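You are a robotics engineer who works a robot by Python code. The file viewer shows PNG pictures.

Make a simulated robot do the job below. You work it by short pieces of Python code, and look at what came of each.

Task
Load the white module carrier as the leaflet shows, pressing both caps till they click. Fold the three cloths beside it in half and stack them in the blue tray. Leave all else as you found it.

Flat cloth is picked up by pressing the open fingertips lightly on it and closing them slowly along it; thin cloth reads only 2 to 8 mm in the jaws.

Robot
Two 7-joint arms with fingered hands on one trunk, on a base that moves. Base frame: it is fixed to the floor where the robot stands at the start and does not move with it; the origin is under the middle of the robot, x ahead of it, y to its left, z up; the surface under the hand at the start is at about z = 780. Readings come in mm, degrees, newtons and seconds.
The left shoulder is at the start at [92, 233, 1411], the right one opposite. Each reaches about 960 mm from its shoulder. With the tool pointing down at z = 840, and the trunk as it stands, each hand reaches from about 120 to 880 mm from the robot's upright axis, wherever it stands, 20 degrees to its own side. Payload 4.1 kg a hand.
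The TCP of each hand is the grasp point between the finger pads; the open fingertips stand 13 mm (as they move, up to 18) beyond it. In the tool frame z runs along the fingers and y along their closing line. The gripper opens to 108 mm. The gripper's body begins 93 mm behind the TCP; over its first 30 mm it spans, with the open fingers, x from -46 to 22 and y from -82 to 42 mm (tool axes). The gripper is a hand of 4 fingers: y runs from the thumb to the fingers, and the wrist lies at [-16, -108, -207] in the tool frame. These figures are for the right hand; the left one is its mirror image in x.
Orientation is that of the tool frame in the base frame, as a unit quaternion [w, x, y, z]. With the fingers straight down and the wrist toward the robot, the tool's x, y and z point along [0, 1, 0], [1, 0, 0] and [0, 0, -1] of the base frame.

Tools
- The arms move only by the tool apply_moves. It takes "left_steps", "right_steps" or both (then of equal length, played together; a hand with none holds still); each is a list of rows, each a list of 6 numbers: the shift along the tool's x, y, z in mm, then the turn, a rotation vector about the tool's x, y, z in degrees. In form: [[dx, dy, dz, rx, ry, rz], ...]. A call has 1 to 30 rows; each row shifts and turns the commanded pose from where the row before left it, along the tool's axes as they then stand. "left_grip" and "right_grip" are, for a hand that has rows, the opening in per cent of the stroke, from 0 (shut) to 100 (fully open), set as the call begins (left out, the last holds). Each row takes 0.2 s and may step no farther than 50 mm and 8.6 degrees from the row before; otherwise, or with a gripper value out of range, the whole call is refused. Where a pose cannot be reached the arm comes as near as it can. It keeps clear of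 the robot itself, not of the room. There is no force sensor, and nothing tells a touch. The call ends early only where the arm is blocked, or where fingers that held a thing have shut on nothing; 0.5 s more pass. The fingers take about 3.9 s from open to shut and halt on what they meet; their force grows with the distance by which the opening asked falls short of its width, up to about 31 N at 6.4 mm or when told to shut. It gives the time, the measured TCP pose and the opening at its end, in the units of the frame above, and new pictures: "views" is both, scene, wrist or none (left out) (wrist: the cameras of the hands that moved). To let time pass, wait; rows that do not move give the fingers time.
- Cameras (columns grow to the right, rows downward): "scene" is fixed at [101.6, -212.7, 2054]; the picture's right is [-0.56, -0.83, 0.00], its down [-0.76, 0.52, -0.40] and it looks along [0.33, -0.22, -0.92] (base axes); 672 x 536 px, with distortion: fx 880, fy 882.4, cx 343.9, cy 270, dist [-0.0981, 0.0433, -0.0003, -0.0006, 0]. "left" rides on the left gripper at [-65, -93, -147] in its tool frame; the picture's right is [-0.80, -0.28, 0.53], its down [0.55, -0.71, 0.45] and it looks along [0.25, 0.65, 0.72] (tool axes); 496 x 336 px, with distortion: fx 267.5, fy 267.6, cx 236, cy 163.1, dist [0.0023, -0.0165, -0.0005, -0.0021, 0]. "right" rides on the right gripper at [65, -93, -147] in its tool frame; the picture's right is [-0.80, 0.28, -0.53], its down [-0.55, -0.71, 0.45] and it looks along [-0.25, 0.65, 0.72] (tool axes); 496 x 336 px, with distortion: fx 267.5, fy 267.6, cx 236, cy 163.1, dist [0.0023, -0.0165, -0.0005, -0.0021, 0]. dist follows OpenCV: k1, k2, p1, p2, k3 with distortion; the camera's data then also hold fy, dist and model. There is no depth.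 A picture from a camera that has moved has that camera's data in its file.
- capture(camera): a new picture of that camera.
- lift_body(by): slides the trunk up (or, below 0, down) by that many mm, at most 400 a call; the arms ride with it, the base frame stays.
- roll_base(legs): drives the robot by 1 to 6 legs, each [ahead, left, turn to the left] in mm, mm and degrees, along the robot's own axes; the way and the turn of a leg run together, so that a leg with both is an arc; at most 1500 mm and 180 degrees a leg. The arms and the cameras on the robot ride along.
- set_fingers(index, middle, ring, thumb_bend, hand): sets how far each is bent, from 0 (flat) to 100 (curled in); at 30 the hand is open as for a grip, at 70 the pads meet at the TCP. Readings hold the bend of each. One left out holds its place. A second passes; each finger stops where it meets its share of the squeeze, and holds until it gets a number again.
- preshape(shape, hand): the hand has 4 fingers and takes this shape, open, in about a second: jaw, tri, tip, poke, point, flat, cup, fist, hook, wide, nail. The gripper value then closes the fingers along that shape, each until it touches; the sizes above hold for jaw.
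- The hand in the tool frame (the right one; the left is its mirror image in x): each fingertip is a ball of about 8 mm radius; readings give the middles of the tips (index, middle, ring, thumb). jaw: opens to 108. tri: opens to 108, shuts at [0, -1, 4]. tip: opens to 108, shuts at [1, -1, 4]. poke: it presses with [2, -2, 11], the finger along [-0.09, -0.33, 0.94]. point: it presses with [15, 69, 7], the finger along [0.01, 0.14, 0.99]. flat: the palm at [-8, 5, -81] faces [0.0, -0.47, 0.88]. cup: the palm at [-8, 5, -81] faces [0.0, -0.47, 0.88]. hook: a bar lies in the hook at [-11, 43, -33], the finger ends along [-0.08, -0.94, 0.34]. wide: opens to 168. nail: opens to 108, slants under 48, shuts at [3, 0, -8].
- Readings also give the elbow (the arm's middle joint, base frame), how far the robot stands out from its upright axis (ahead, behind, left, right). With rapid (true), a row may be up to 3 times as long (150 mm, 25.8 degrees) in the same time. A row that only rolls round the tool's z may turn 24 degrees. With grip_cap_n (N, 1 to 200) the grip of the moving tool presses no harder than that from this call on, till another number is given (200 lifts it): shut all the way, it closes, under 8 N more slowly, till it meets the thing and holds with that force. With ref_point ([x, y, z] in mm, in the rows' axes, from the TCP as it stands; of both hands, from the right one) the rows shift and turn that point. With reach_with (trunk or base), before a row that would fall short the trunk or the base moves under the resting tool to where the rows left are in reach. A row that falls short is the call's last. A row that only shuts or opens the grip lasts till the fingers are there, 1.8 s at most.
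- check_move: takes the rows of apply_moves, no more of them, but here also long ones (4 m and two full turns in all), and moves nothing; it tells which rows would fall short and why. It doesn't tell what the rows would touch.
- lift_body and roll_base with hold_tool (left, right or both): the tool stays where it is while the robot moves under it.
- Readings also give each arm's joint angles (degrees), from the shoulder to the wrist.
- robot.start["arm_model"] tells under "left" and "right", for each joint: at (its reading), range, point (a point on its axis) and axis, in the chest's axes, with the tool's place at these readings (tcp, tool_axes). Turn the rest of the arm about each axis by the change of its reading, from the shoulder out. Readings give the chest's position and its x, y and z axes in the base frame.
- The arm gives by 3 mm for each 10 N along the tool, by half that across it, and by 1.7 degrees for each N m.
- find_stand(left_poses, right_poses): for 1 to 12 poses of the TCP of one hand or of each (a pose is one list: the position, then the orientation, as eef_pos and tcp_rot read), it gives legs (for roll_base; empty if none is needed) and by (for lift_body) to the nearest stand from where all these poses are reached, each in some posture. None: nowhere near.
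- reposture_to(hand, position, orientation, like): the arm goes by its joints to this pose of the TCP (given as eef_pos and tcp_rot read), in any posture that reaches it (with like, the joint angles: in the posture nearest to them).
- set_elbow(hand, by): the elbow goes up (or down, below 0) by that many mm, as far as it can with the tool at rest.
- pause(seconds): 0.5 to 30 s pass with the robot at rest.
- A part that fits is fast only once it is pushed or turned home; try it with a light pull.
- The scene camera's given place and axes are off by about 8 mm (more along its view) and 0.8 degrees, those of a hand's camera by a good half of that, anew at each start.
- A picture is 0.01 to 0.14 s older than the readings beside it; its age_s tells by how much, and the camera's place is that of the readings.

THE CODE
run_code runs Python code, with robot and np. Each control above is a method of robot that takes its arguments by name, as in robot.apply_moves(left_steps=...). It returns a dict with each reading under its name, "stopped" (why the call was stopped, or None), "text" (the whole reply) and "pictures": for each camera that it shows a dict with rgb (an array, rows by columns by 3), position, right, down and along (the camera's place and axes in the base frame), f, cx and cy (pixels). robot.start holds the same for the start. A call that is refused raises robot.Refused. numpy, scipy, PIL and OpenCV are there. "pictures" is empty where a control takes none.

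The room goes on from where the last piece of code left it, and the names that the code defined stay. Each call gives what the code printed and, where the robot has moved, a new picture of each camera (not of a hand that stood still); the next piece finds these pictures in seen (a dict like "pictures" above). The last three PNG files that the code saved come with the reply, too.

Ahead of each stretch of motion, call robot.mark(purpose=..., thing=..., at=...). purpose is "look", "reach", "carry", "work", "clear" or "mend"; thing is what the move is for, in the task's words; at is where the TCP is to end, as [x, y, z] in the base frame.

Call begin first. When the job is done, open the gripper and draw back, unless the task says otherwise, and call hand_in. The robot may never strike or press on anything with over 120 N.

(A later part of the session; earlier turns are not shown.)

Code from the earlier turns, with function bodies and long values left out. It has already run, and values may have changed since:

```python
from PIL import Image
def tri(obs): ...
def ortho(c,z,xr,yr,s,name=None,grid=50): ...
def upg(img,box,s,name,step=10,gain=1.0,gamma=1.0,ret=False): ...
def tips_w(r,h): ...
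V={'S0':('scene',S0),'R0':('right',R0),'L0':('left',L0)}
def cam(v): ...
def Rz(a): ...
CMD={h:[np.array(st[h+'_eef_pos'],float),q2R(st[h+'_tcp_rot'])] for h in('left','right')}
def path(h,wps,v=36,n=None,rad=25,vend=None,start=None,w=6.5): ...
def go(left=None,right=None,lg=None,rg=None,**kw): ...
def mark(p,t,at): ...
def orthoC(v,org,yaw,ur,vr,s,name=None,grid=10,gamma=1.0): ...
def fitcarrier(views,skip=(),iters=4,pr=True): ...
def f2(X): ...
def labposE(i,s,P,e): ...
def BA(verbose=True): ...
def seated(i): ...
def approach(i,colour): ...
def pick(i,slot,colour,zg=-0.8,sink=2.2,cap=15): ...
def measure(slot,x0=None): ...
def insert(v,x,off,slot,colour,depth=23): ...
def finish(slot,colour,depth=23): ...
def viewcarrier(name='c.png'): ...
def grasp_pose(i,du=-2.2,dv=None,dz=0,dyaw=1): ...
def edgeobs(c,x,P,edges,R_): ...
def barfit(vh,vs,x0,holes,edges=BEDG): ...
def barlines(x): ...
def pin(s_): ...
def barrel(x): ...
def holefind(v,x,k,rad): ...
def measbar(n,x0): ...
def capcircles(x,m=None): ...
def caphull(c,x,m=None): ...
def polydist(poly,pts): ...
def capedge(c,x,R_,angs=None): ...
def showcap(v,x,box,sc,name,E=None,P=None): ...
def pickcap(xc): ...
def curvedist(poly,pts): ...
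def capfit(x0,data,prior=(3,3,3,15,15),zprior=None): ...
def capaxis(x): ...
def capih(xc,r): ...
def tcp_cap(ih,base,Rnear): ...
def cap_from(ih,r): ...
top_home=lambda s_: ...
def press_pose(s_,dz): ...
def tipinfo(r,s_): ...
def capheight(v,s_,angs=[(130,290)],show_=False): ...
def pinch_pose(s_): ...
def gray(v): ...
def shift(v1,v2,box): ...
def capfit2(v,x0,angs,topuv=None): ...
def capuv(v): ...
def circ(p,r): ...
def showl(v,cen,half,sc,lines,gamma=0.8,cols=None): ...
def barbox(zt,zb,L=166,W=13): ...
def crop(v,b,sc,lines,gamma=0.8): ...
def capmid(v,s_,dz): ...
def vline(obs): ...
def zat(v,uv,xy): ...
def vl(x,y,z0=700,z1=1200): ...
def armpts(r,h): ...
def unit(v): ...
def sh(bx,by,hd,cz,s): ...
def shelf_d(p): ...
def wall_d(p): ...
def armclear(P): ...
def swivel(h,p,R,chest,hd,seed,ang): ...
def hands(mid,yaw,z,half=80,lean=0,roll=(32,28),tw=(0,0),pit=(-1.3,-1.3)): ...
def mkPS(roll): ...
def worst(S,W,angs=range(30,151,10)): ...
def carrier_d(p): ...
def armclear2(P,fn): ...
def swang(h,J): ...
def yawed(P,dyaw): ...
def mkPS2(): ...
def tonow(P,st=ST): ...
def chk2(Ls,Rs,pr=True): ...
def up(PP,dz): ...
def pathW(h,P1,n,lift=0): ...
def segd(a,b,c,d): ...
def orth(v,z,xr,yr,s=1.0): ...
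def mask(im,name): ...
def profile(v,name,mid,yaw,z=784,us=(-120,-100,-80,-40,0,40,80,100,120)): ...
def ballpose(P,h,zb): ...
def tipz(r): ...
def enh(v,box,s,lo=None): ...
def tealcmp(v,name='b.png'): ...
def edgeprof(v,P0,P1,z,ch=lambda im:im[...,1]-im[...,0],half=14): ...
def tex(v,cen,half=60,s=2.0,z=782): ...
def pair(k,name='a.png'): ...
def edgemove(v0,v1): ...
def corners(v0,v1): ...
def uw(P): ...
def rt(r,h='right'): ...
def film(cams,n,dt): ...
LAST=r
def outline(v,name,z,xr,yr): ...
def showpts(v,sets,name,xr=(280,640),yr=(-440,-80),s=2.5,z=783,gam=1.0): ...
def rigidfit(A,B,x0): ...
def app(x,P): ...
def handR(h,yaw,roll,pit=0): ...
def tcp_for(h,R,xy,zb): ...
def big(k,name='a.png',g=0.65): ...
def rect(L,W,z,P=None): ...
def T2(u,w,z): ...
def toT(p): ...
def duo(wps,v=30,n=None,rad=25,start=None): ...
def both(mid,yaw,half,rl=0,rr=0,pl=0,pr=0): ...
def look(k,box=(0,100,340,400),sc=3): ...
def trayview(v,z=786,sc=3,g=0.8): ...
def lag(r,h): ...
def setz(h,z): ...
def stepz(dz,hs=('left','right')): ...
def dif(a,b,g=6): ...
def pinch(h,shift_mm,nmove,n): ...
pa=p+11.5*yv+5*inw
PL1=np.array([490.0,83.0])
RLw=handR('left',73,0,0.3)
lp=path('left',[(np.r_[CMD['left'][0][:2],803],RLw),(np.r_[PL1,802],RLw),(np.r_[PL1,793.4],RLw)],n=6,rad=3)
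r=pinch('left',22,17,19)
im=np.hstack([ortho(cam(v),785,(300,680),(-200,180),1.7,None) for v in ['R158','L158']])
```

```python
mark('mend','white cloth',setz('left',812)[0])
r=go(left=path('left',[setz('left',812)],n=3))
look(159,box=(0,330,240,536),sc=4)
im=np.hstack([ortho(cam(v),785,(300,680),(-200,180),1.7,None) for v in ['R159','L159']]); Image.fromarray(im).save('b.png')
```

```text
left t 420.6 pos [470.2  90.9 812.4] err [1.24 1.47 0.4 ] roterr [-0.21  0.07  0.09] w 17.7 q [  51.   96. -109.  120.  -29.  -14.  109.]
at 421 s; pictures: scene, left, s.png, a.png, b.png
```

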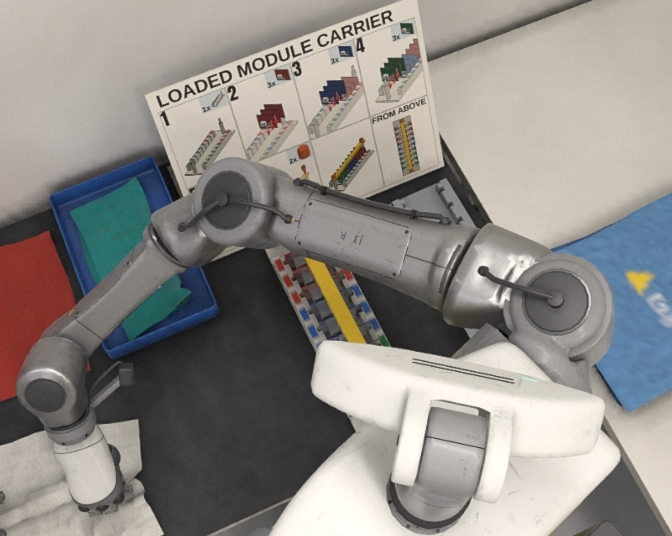

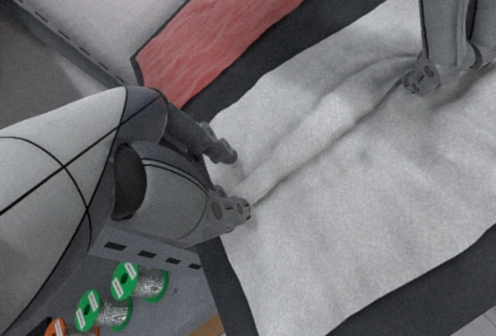

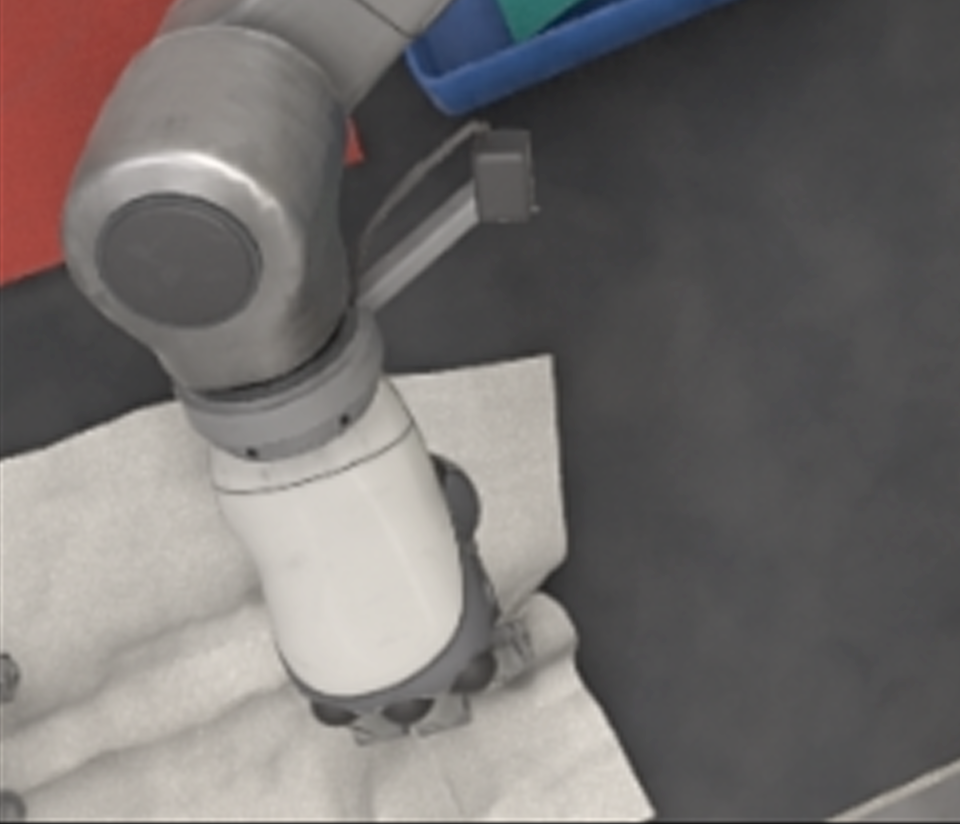

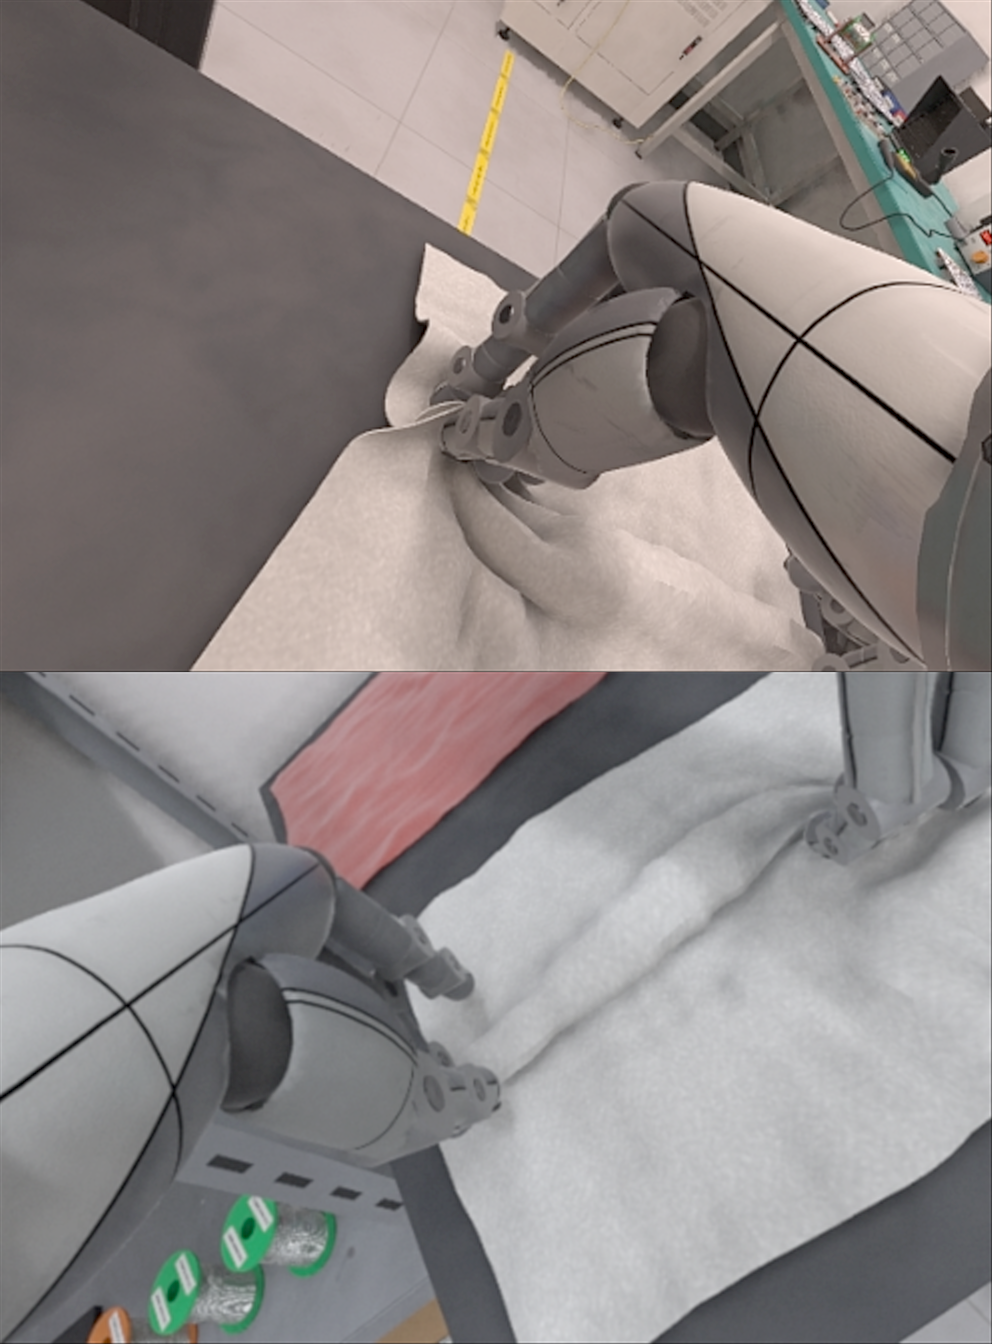

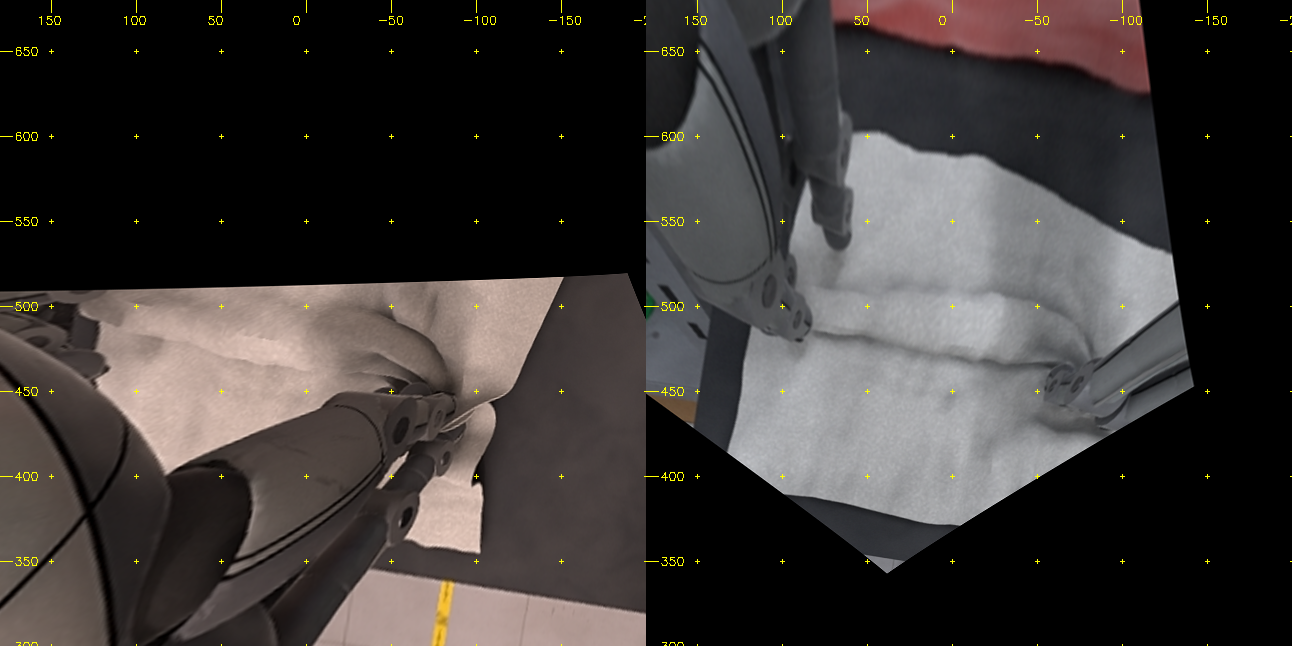

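```python
PL2=np.array([495.5,82.0]); RLw=handR('left',76,0,0.0)
lp=path('left',[(np.r_[CMD['left'][0][:2]+[6,-2],819],RLw),(np.r_[PL2,817],RLw)],n=8,rad=5)
mark('reach','white cloth',np.r_[PL2,795])
r=go(left=lp,lg=36)
print(tips_w(r,'left').round(1),r['left_bend'])
if max(r['left_bend'])-min(r['left_bend'])<=3 and not r['stopped']:
    r=go(left=path('left',[setz('left',794.8)],n=4)); print(tips_w(r,'left').round(1),r['left_bend'])
look(160,box=(0,330,240,536),sc=4)
```

```text
left t 423.2 pos [496.7  83.2 817.3] err [1.2 1.2 0.3] roterr [0.11 0.23 0.29] w 39.0 q [  60.   93. -116.  121.  -22.  -19.  107.]
[[520.8  68.1 814.1]
 [525.9  85.8 812.4]
 [529.1 102.  817.2]
 [471.6  92.3 814.4]] [56.0, 55.0, 56.0, 55.0]
left t 424.5 pos [497.   83.1 795.2] err [1.5 1.1 0.4] roterr [0.11 0.23 0.29] w 39.0 q [  55.   91. -113.  118.  -25.  -19.  110.]
[[521.1  68.  792. ]
 [526.2  85.7 790.3]
 [529.4 101.9 795.1]
 [471.9  92.2 792.3]] [56.0, 55.0, 56.0, 55.0]
at 424 s; pictures: scene, left, s.png, a.png
```

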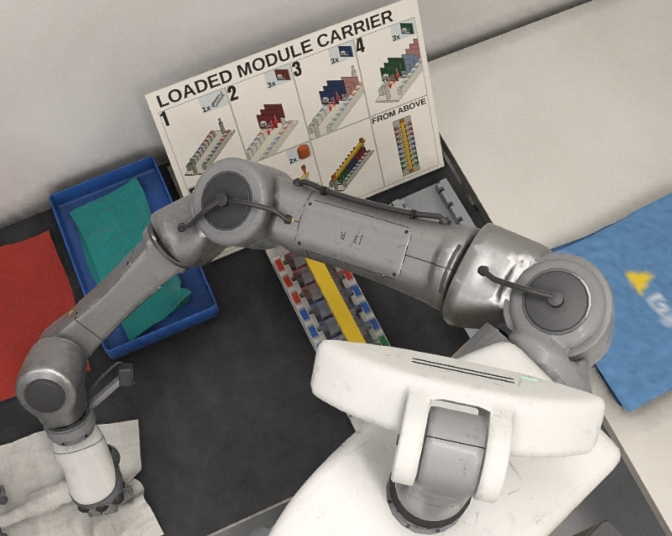

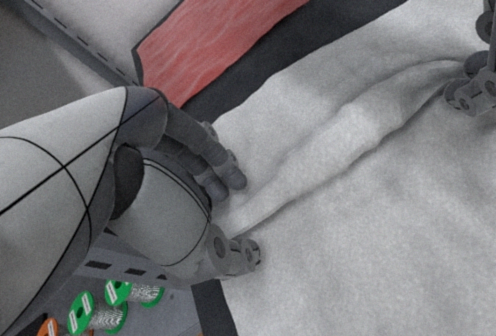

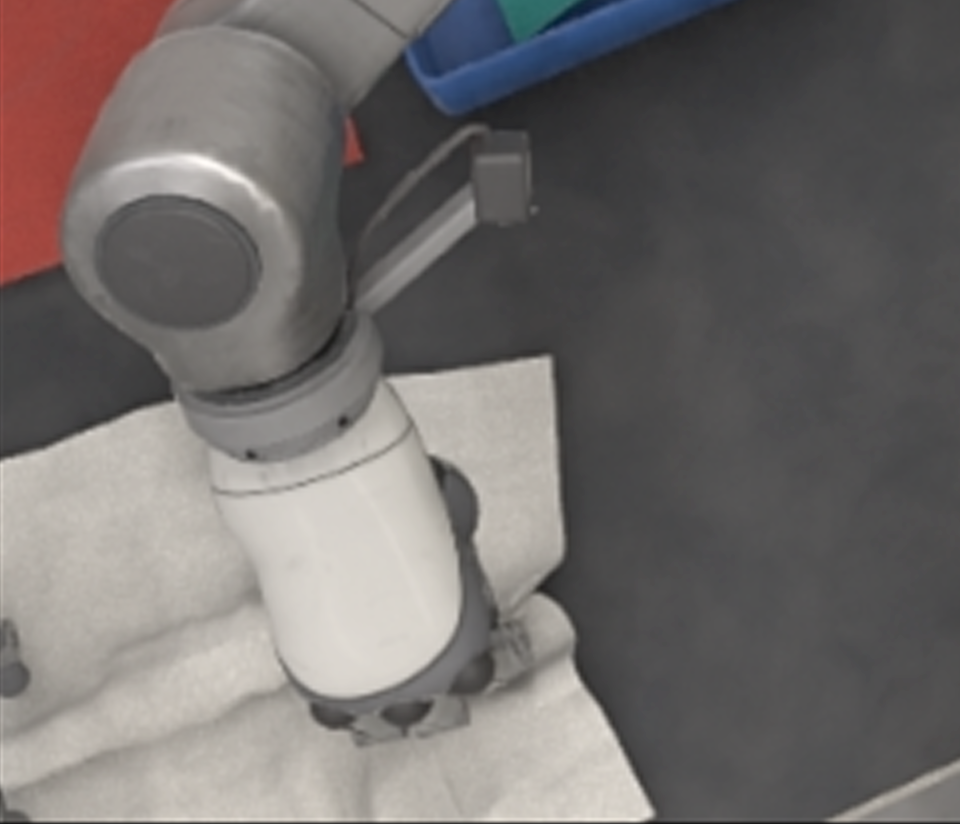

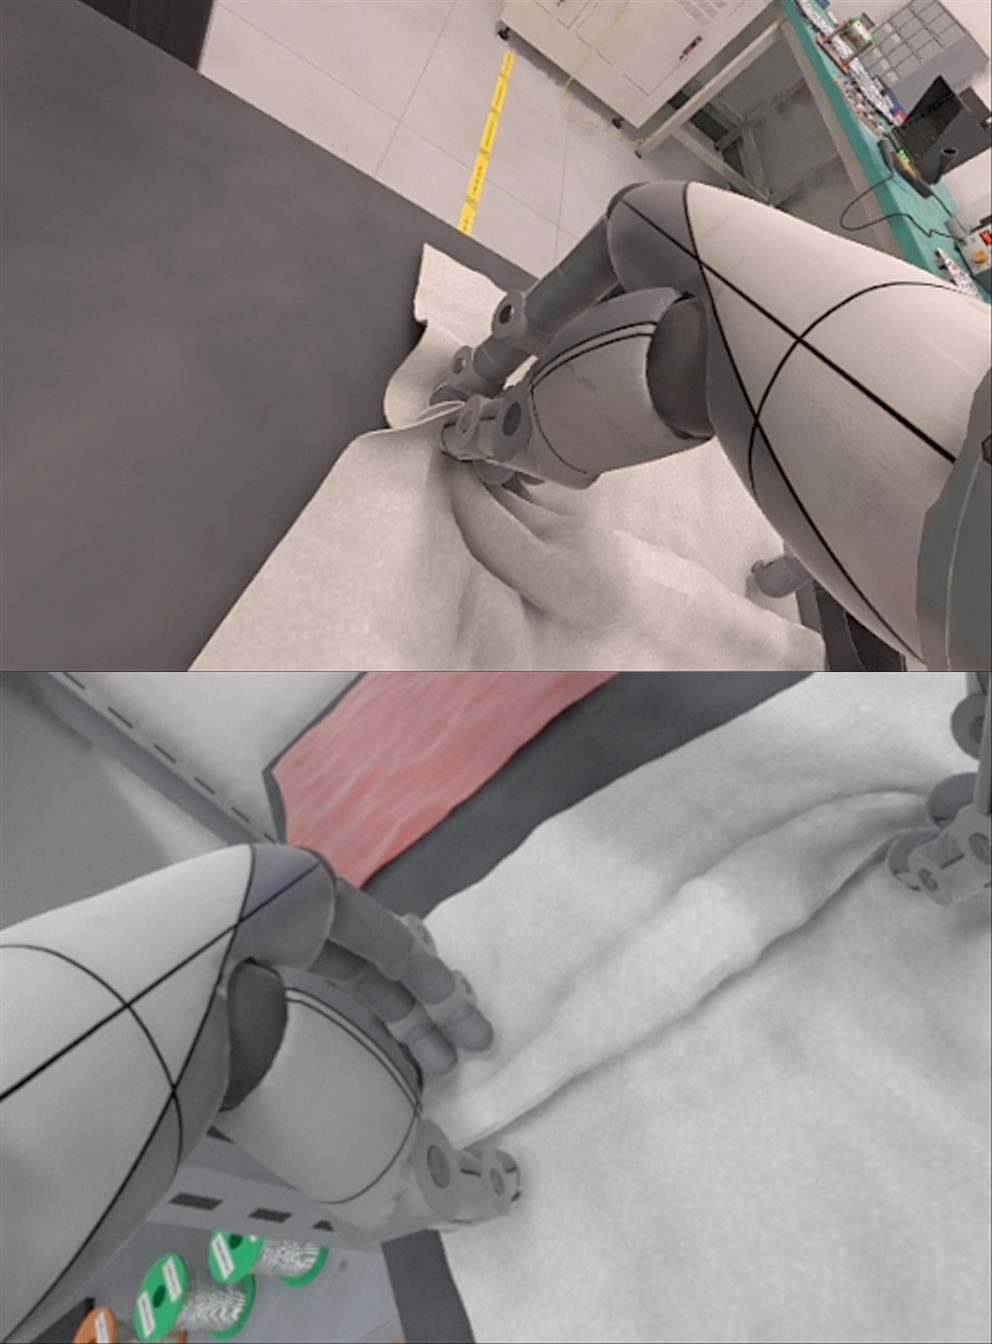

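```python
r=pinch('left',0,1,8)
print(r['stopped'],r['left_fingertips'],r['left_bend'])
look(161,box=(0,330,240,536),sc=4)
im=np.hstack([ortho(cam(v),785,(300,680),(-200,180),1.7,None) for v in ['R161','L161']]); Image.fromarray(im).save('b.png')
```

```text
left t 428.6 pos [496.8  83.  795.7] err [1.3 1.  0.9] roterr [0.11 0.23 0.29] w 0.0 q [  55.   91. -113.  118.  -25.  -19.  110.]
None [[-10.6, 2.1, 4.3], [10.4, -6.5, 1.2], [27.1, -0.1, 1.0], [-1.8, -2.2, 2.8]] [70.0, 74.0, 72.0, 70.0]
at 429 s; pictures: scene, left, s.png, a.png, b.png
```

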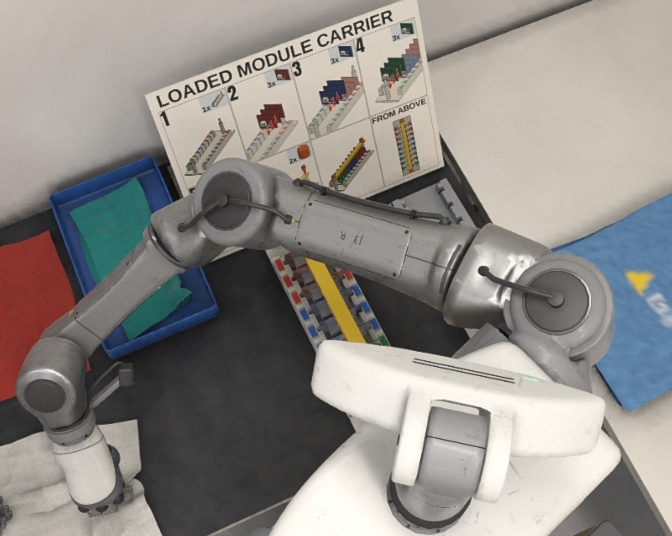

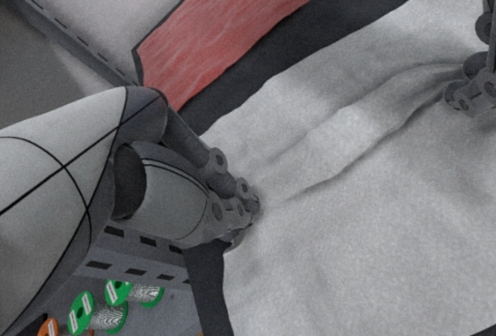

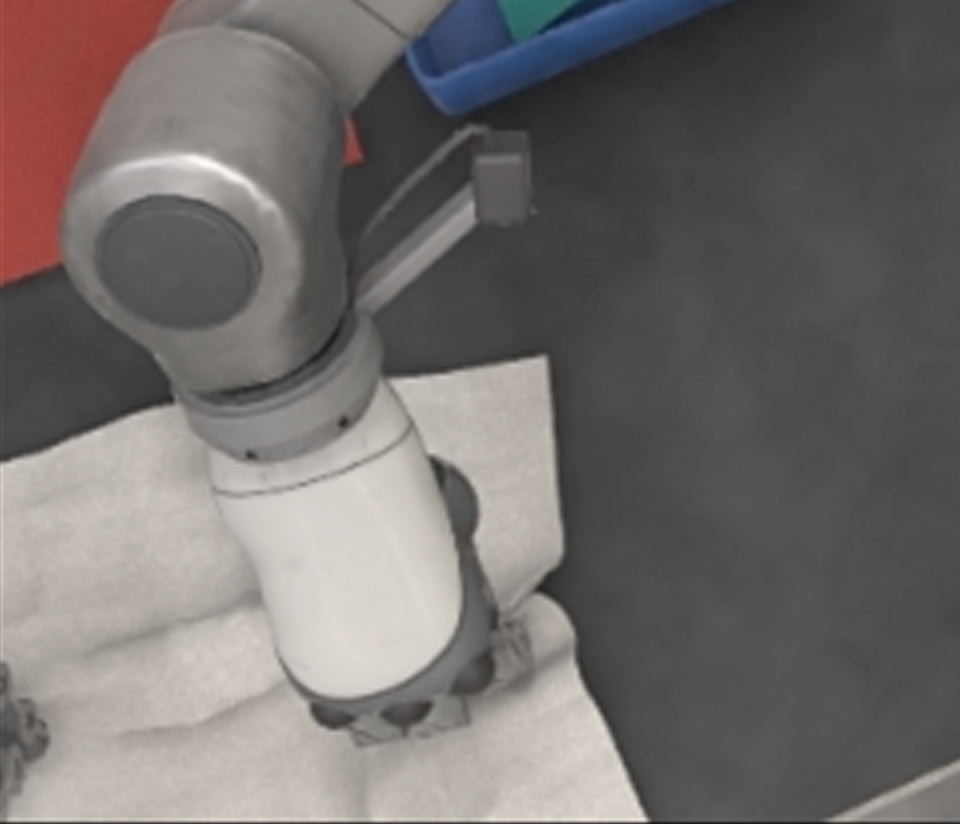

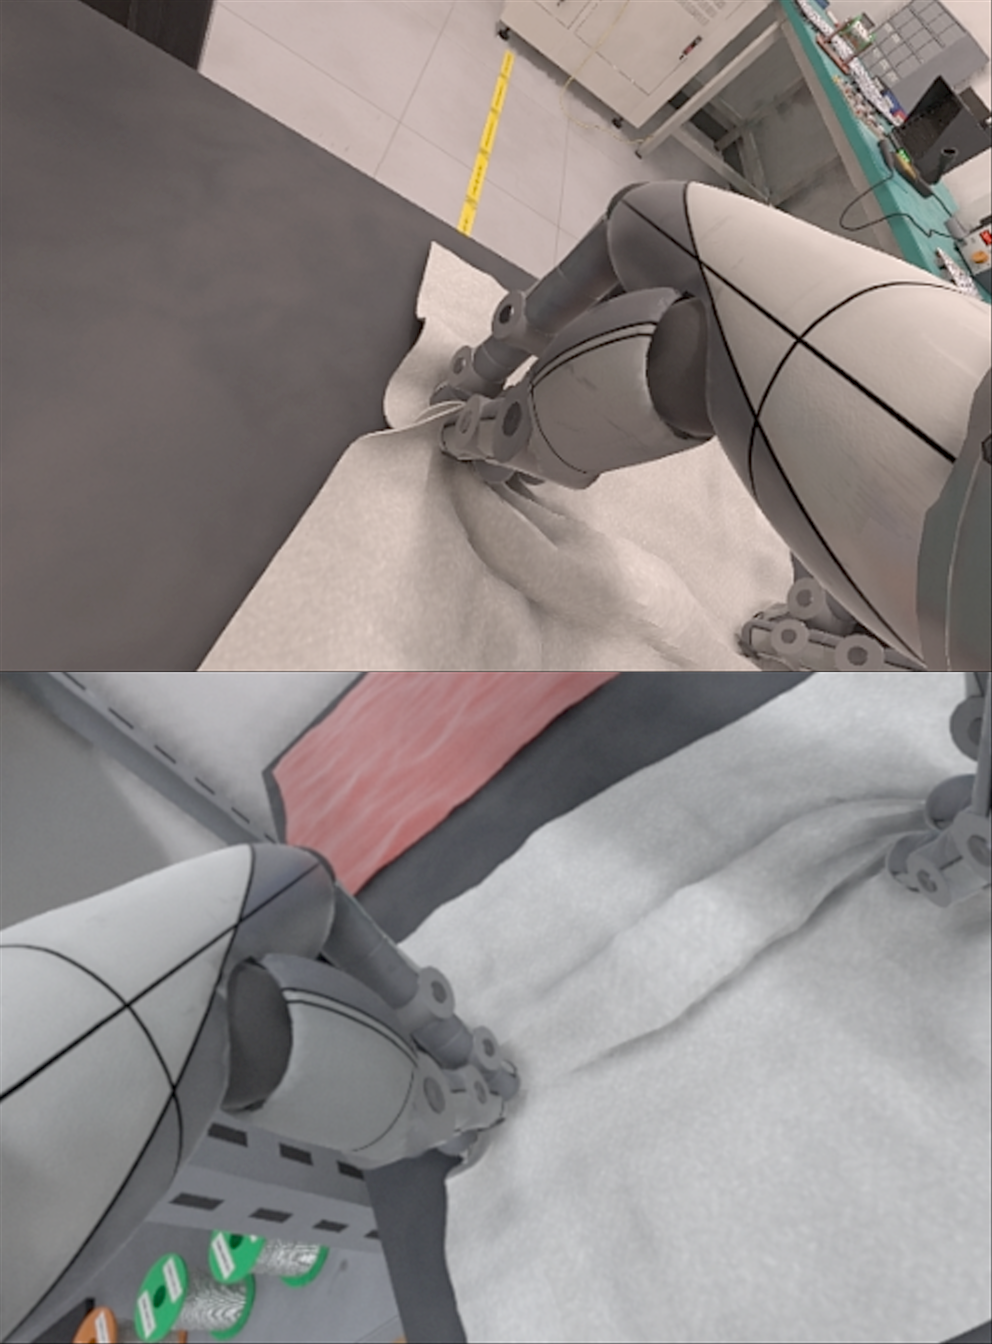

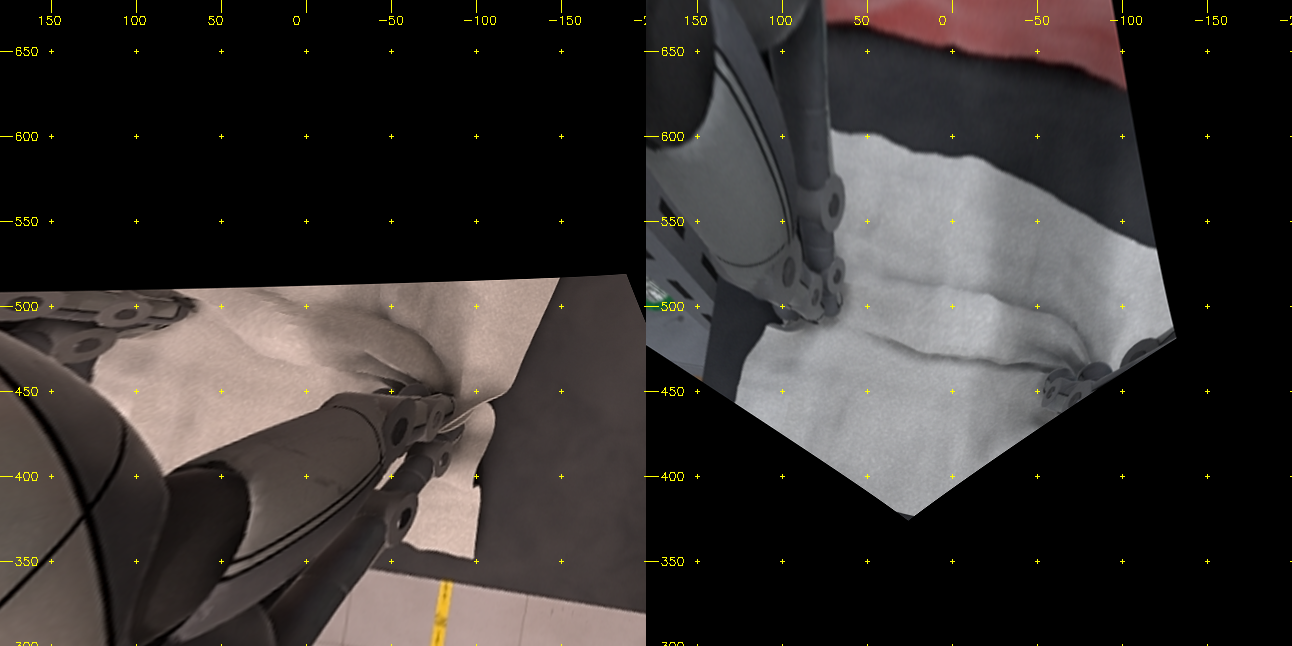

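```python
mark('carry','white cloth',setz('right',830)[0])
Lp,Rp=duo([(setz('left',828),setz('right',830))],n=4)
r=go(left=Lp,right=Rp)
print(r['stopped'],r['left_fingertips'],r['left_bend'],r['right_fingertips'])
look(162,box=(0,330,240,536),sc=4)
im=np.hstack([ortho(cam(v),785,(300,680),(-200,180),1.7,None) for v in ['R162','L162']]); Image.fromarray(im).save('b.png')
```

```text
left t 429.9 pos [497.   83.4 829.1] err [1.5 1.4 1.1] roterr [0.04 0.32 0.29] w 0.0 q [  61.   94. -117.  123.  -18.  -19.  104.]
right t 429.9 pos [441.1 -81.1 830. ] err [-1.19 -0.07  0.  ] roterr [ 0.   -0.16 -0.17] w 0.0 q [  86.   -0. -104.   65.  -41.   57.   82.]
None [[-9.7, 6.5, 4.4], [9.9, -3.2, 1.2], [27.1, 3.7, 1.0], [-2.0, -2.9, 2.9]] [67.0, 73.0, 71.0, 70.0] [[11.2, 7.3, 5.8], [-11.4, -7.0, 0.0], [-26.5, 0.1, 0.0], [1.6, -2.1, 2.9]]
at 430 s; pictures: scene, right, left, s.png, a.png, b.png
```

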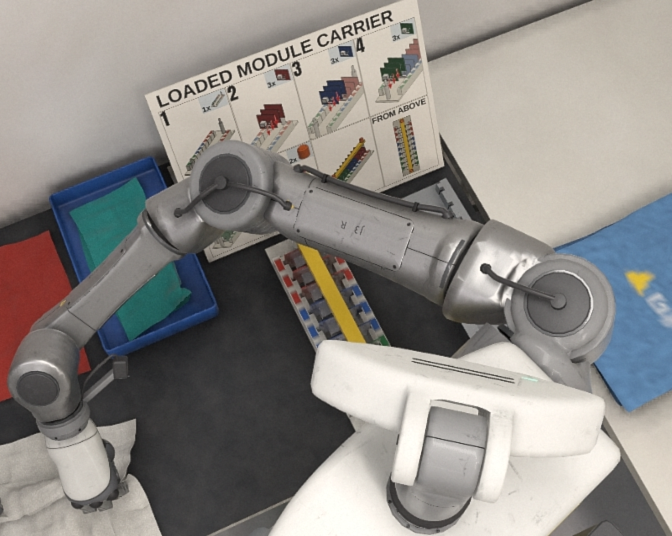

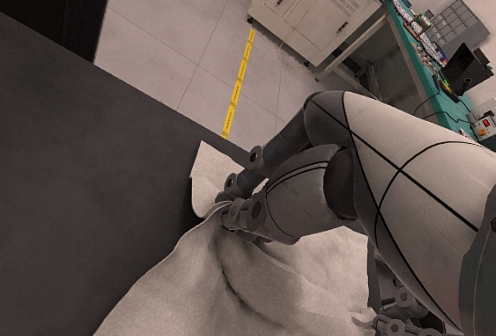

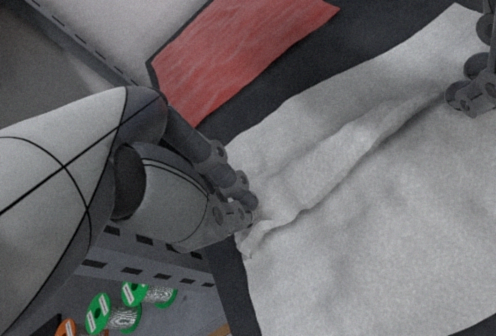

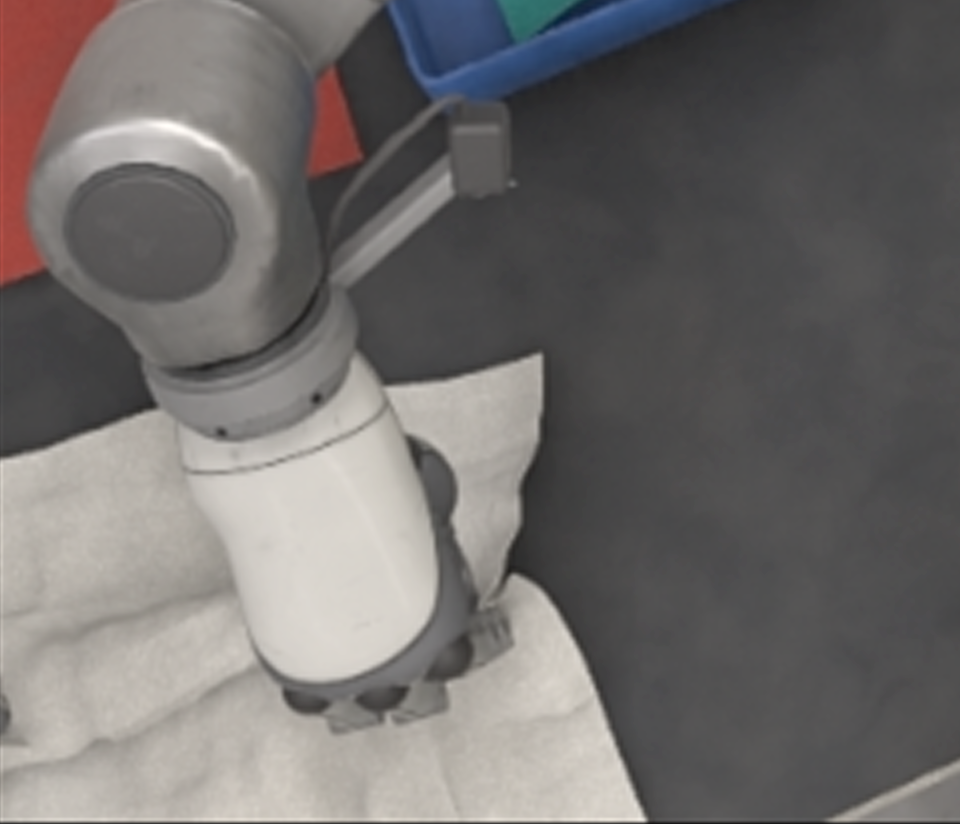

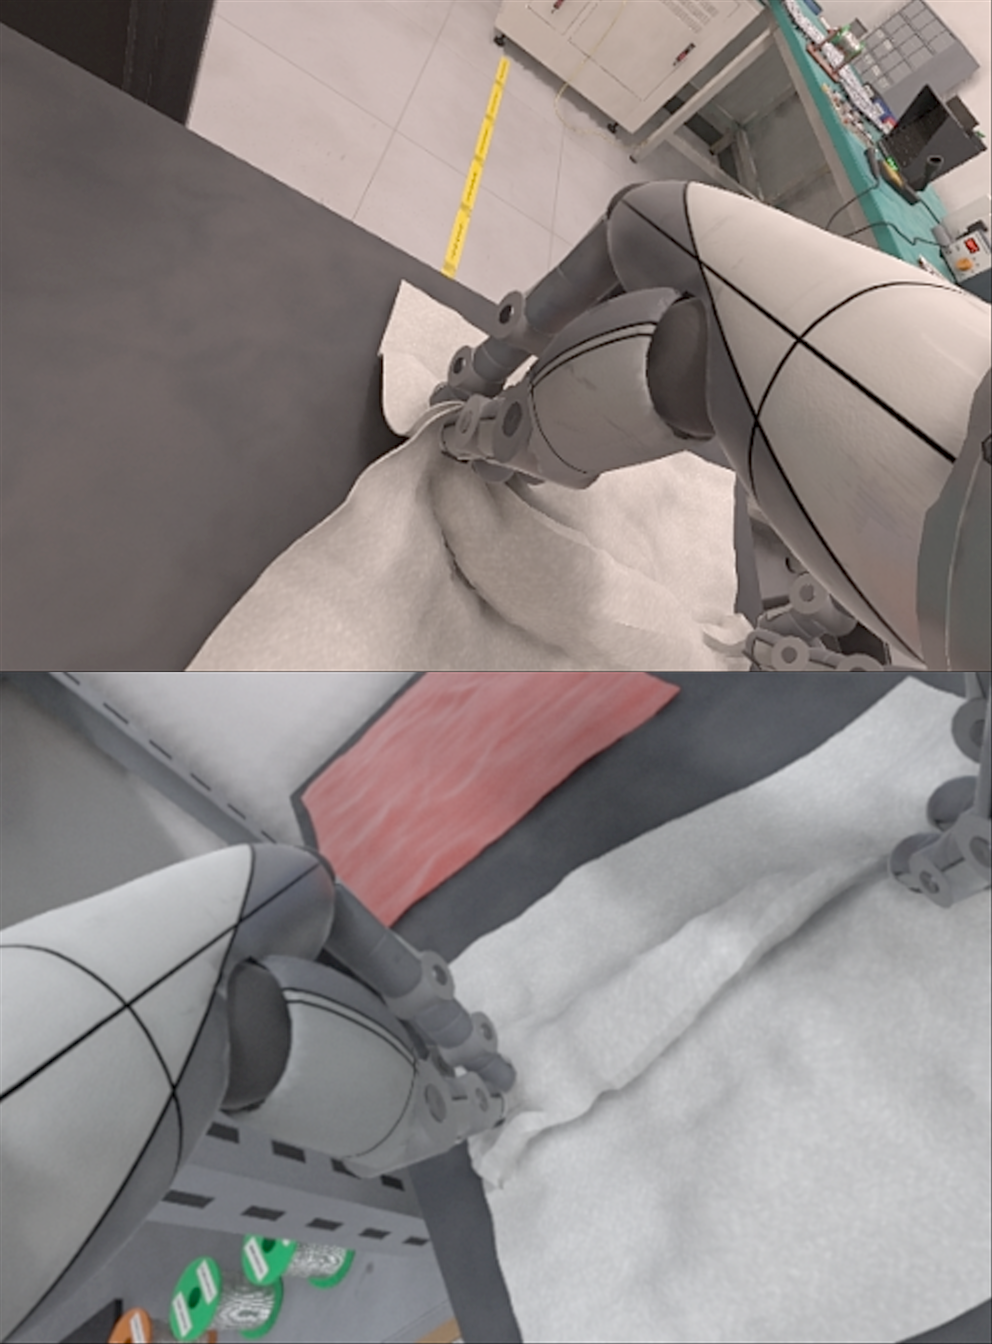

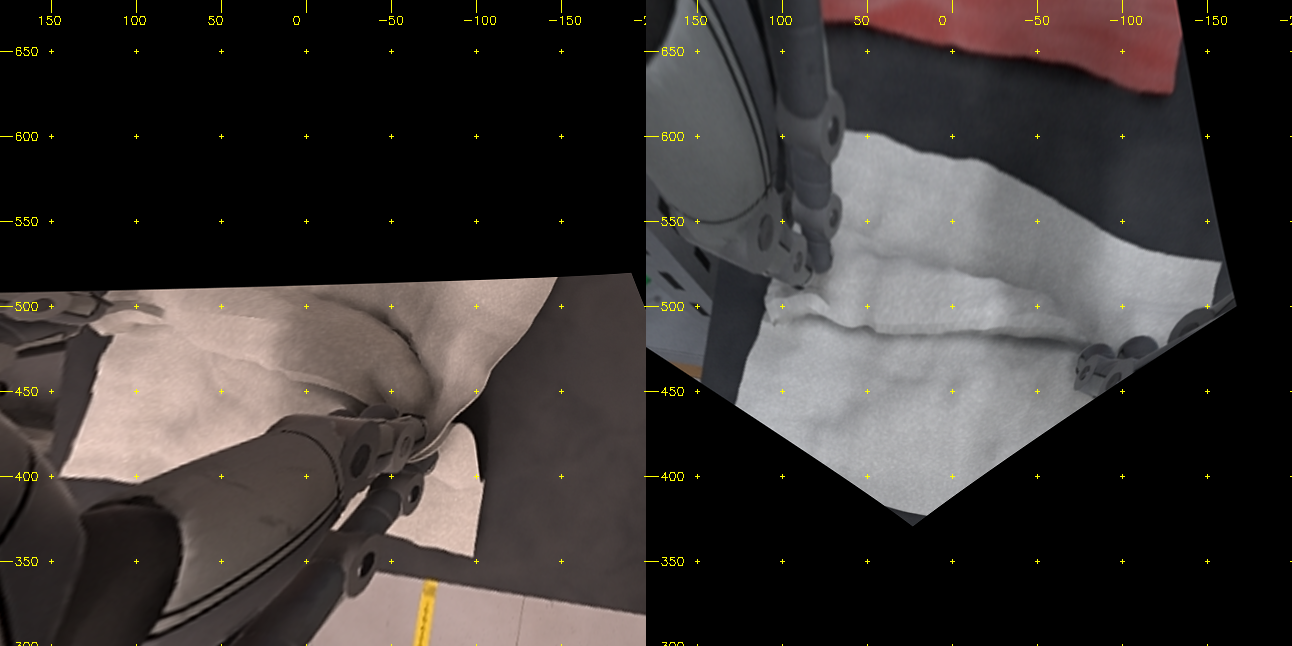

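```python
a=upg(V['R162'][1]['rgb'],np.array([300,256,420,336]),7,None,0,ret=True,gamma=1.2)
b=upg(V['L162'][1]['rgb'],np.array([210,190,330,270]),7,None,0,ret=True,gamma=1.2)
Image.fromarray(np.hstack([a,b])).save('a.png')
print(tri([(cam('R162'),(358,311)),(cam('L162'),(262,222))]))
print(tri([(cam('R162'),(372,309)),(cam('L162'),(248,256))]))
print(tips_w(LAST,'left').round(1))
```

```text
(array([492.25,  75.42, 802.41]), [array([2. , 1.9]), array([2.7, 1. ])])
(array([486.21, 102.53, 796.93]), [array([-0.9, -0.8]), array([-1.2, -0.5])])
[[500.9  72.4 824.6]
 [496.3  93.8 828. ]
 [507.3 108.8 828.2]
 [493.7  82.2 826.2]]
at 430 s; pictures: a.png
```

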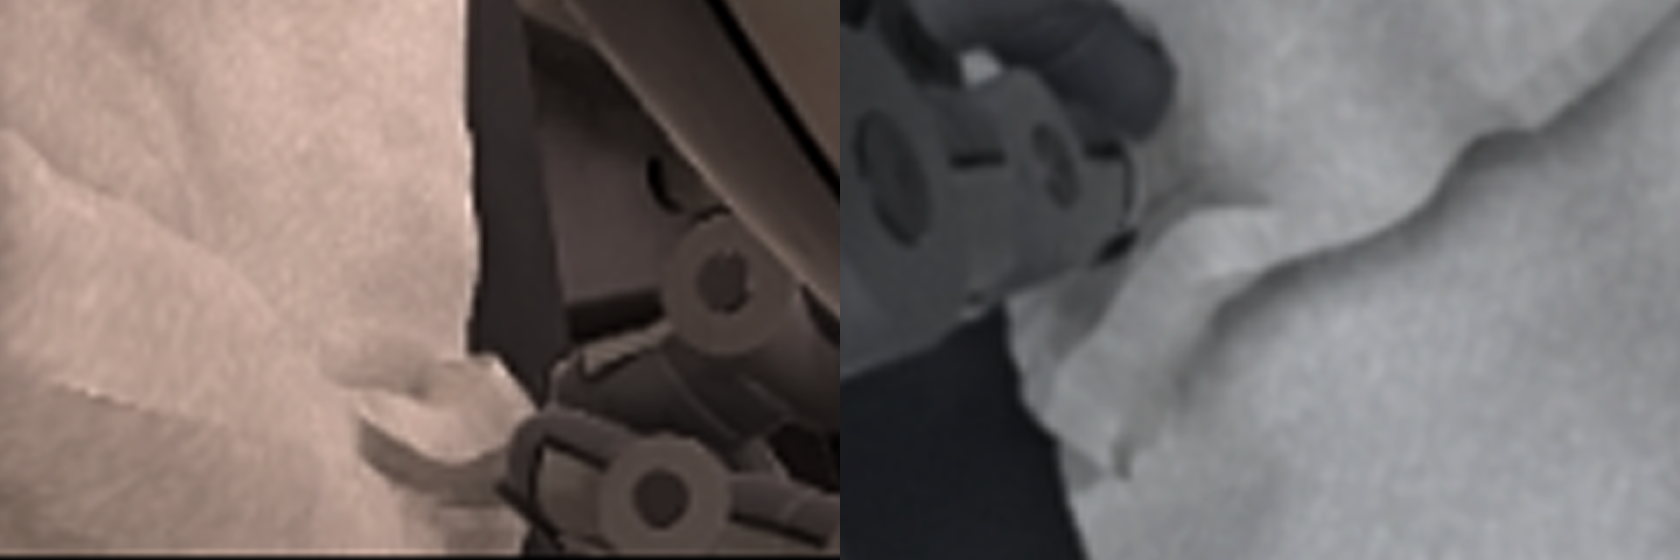

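```python
dv=-45*Rz(75)[:,0]
pR=CMD['right'][0]+dv+[0,0,5]; pL=CMD['left'][0]+dv+[-3,0,14]
mark('mend','white cloth',pR)
rp=path('right',[(pR,None)],n=8); lp=path('left',[(CMD['left'][0]+[0,0,12],None),(pL,None)],n=8,rad=8)
r=go(left=lp,right=rp,lg=40)
print(r['stopped'],r['left_fingertips'],r['left_bend'],r['right_fingertips'])
look(163,box=(0,330,240,536),sc=4)
im=np.hstack([ortho(cam(v),785,(300,680),(-230,150),1.7,None) for v in ['S163','L163']]); Image.fromarray(im).save('b.png')
```

```text
left t 432.4 pos [482.2  39.9 842.3] err [1.35 1.37 0.3 ] roterr [0.11 0.23 0.29] w 42.8 q [  66.   94. -122.  131.  -16.  -28.  102.]
right t 432.4 pos [ 429.2 -124.9  834.8] err [-1.44 -0.41 -0.2 ] roterr [-0.11  0.19 -0.07] w 0.0 q [  86.    6. -105.   76.  -44.   52.   85.]
None [[-8.5, 29.3, 3.2], [10.1, 29.0, 5.3], [26.8, 30.0, 0.0], [2.4, -29.2, 2.8]] [55.0, 54.0, 54.0, 54.0] [[11.2, 7.3, 5.8], [-11.4, -7.0, 0.0], [-26.5, 0.1, 0.0], [1.6, -2.1, 2.9]]
at 432 s; pictures: scene, right, left, s.png, a.png, b.png
```

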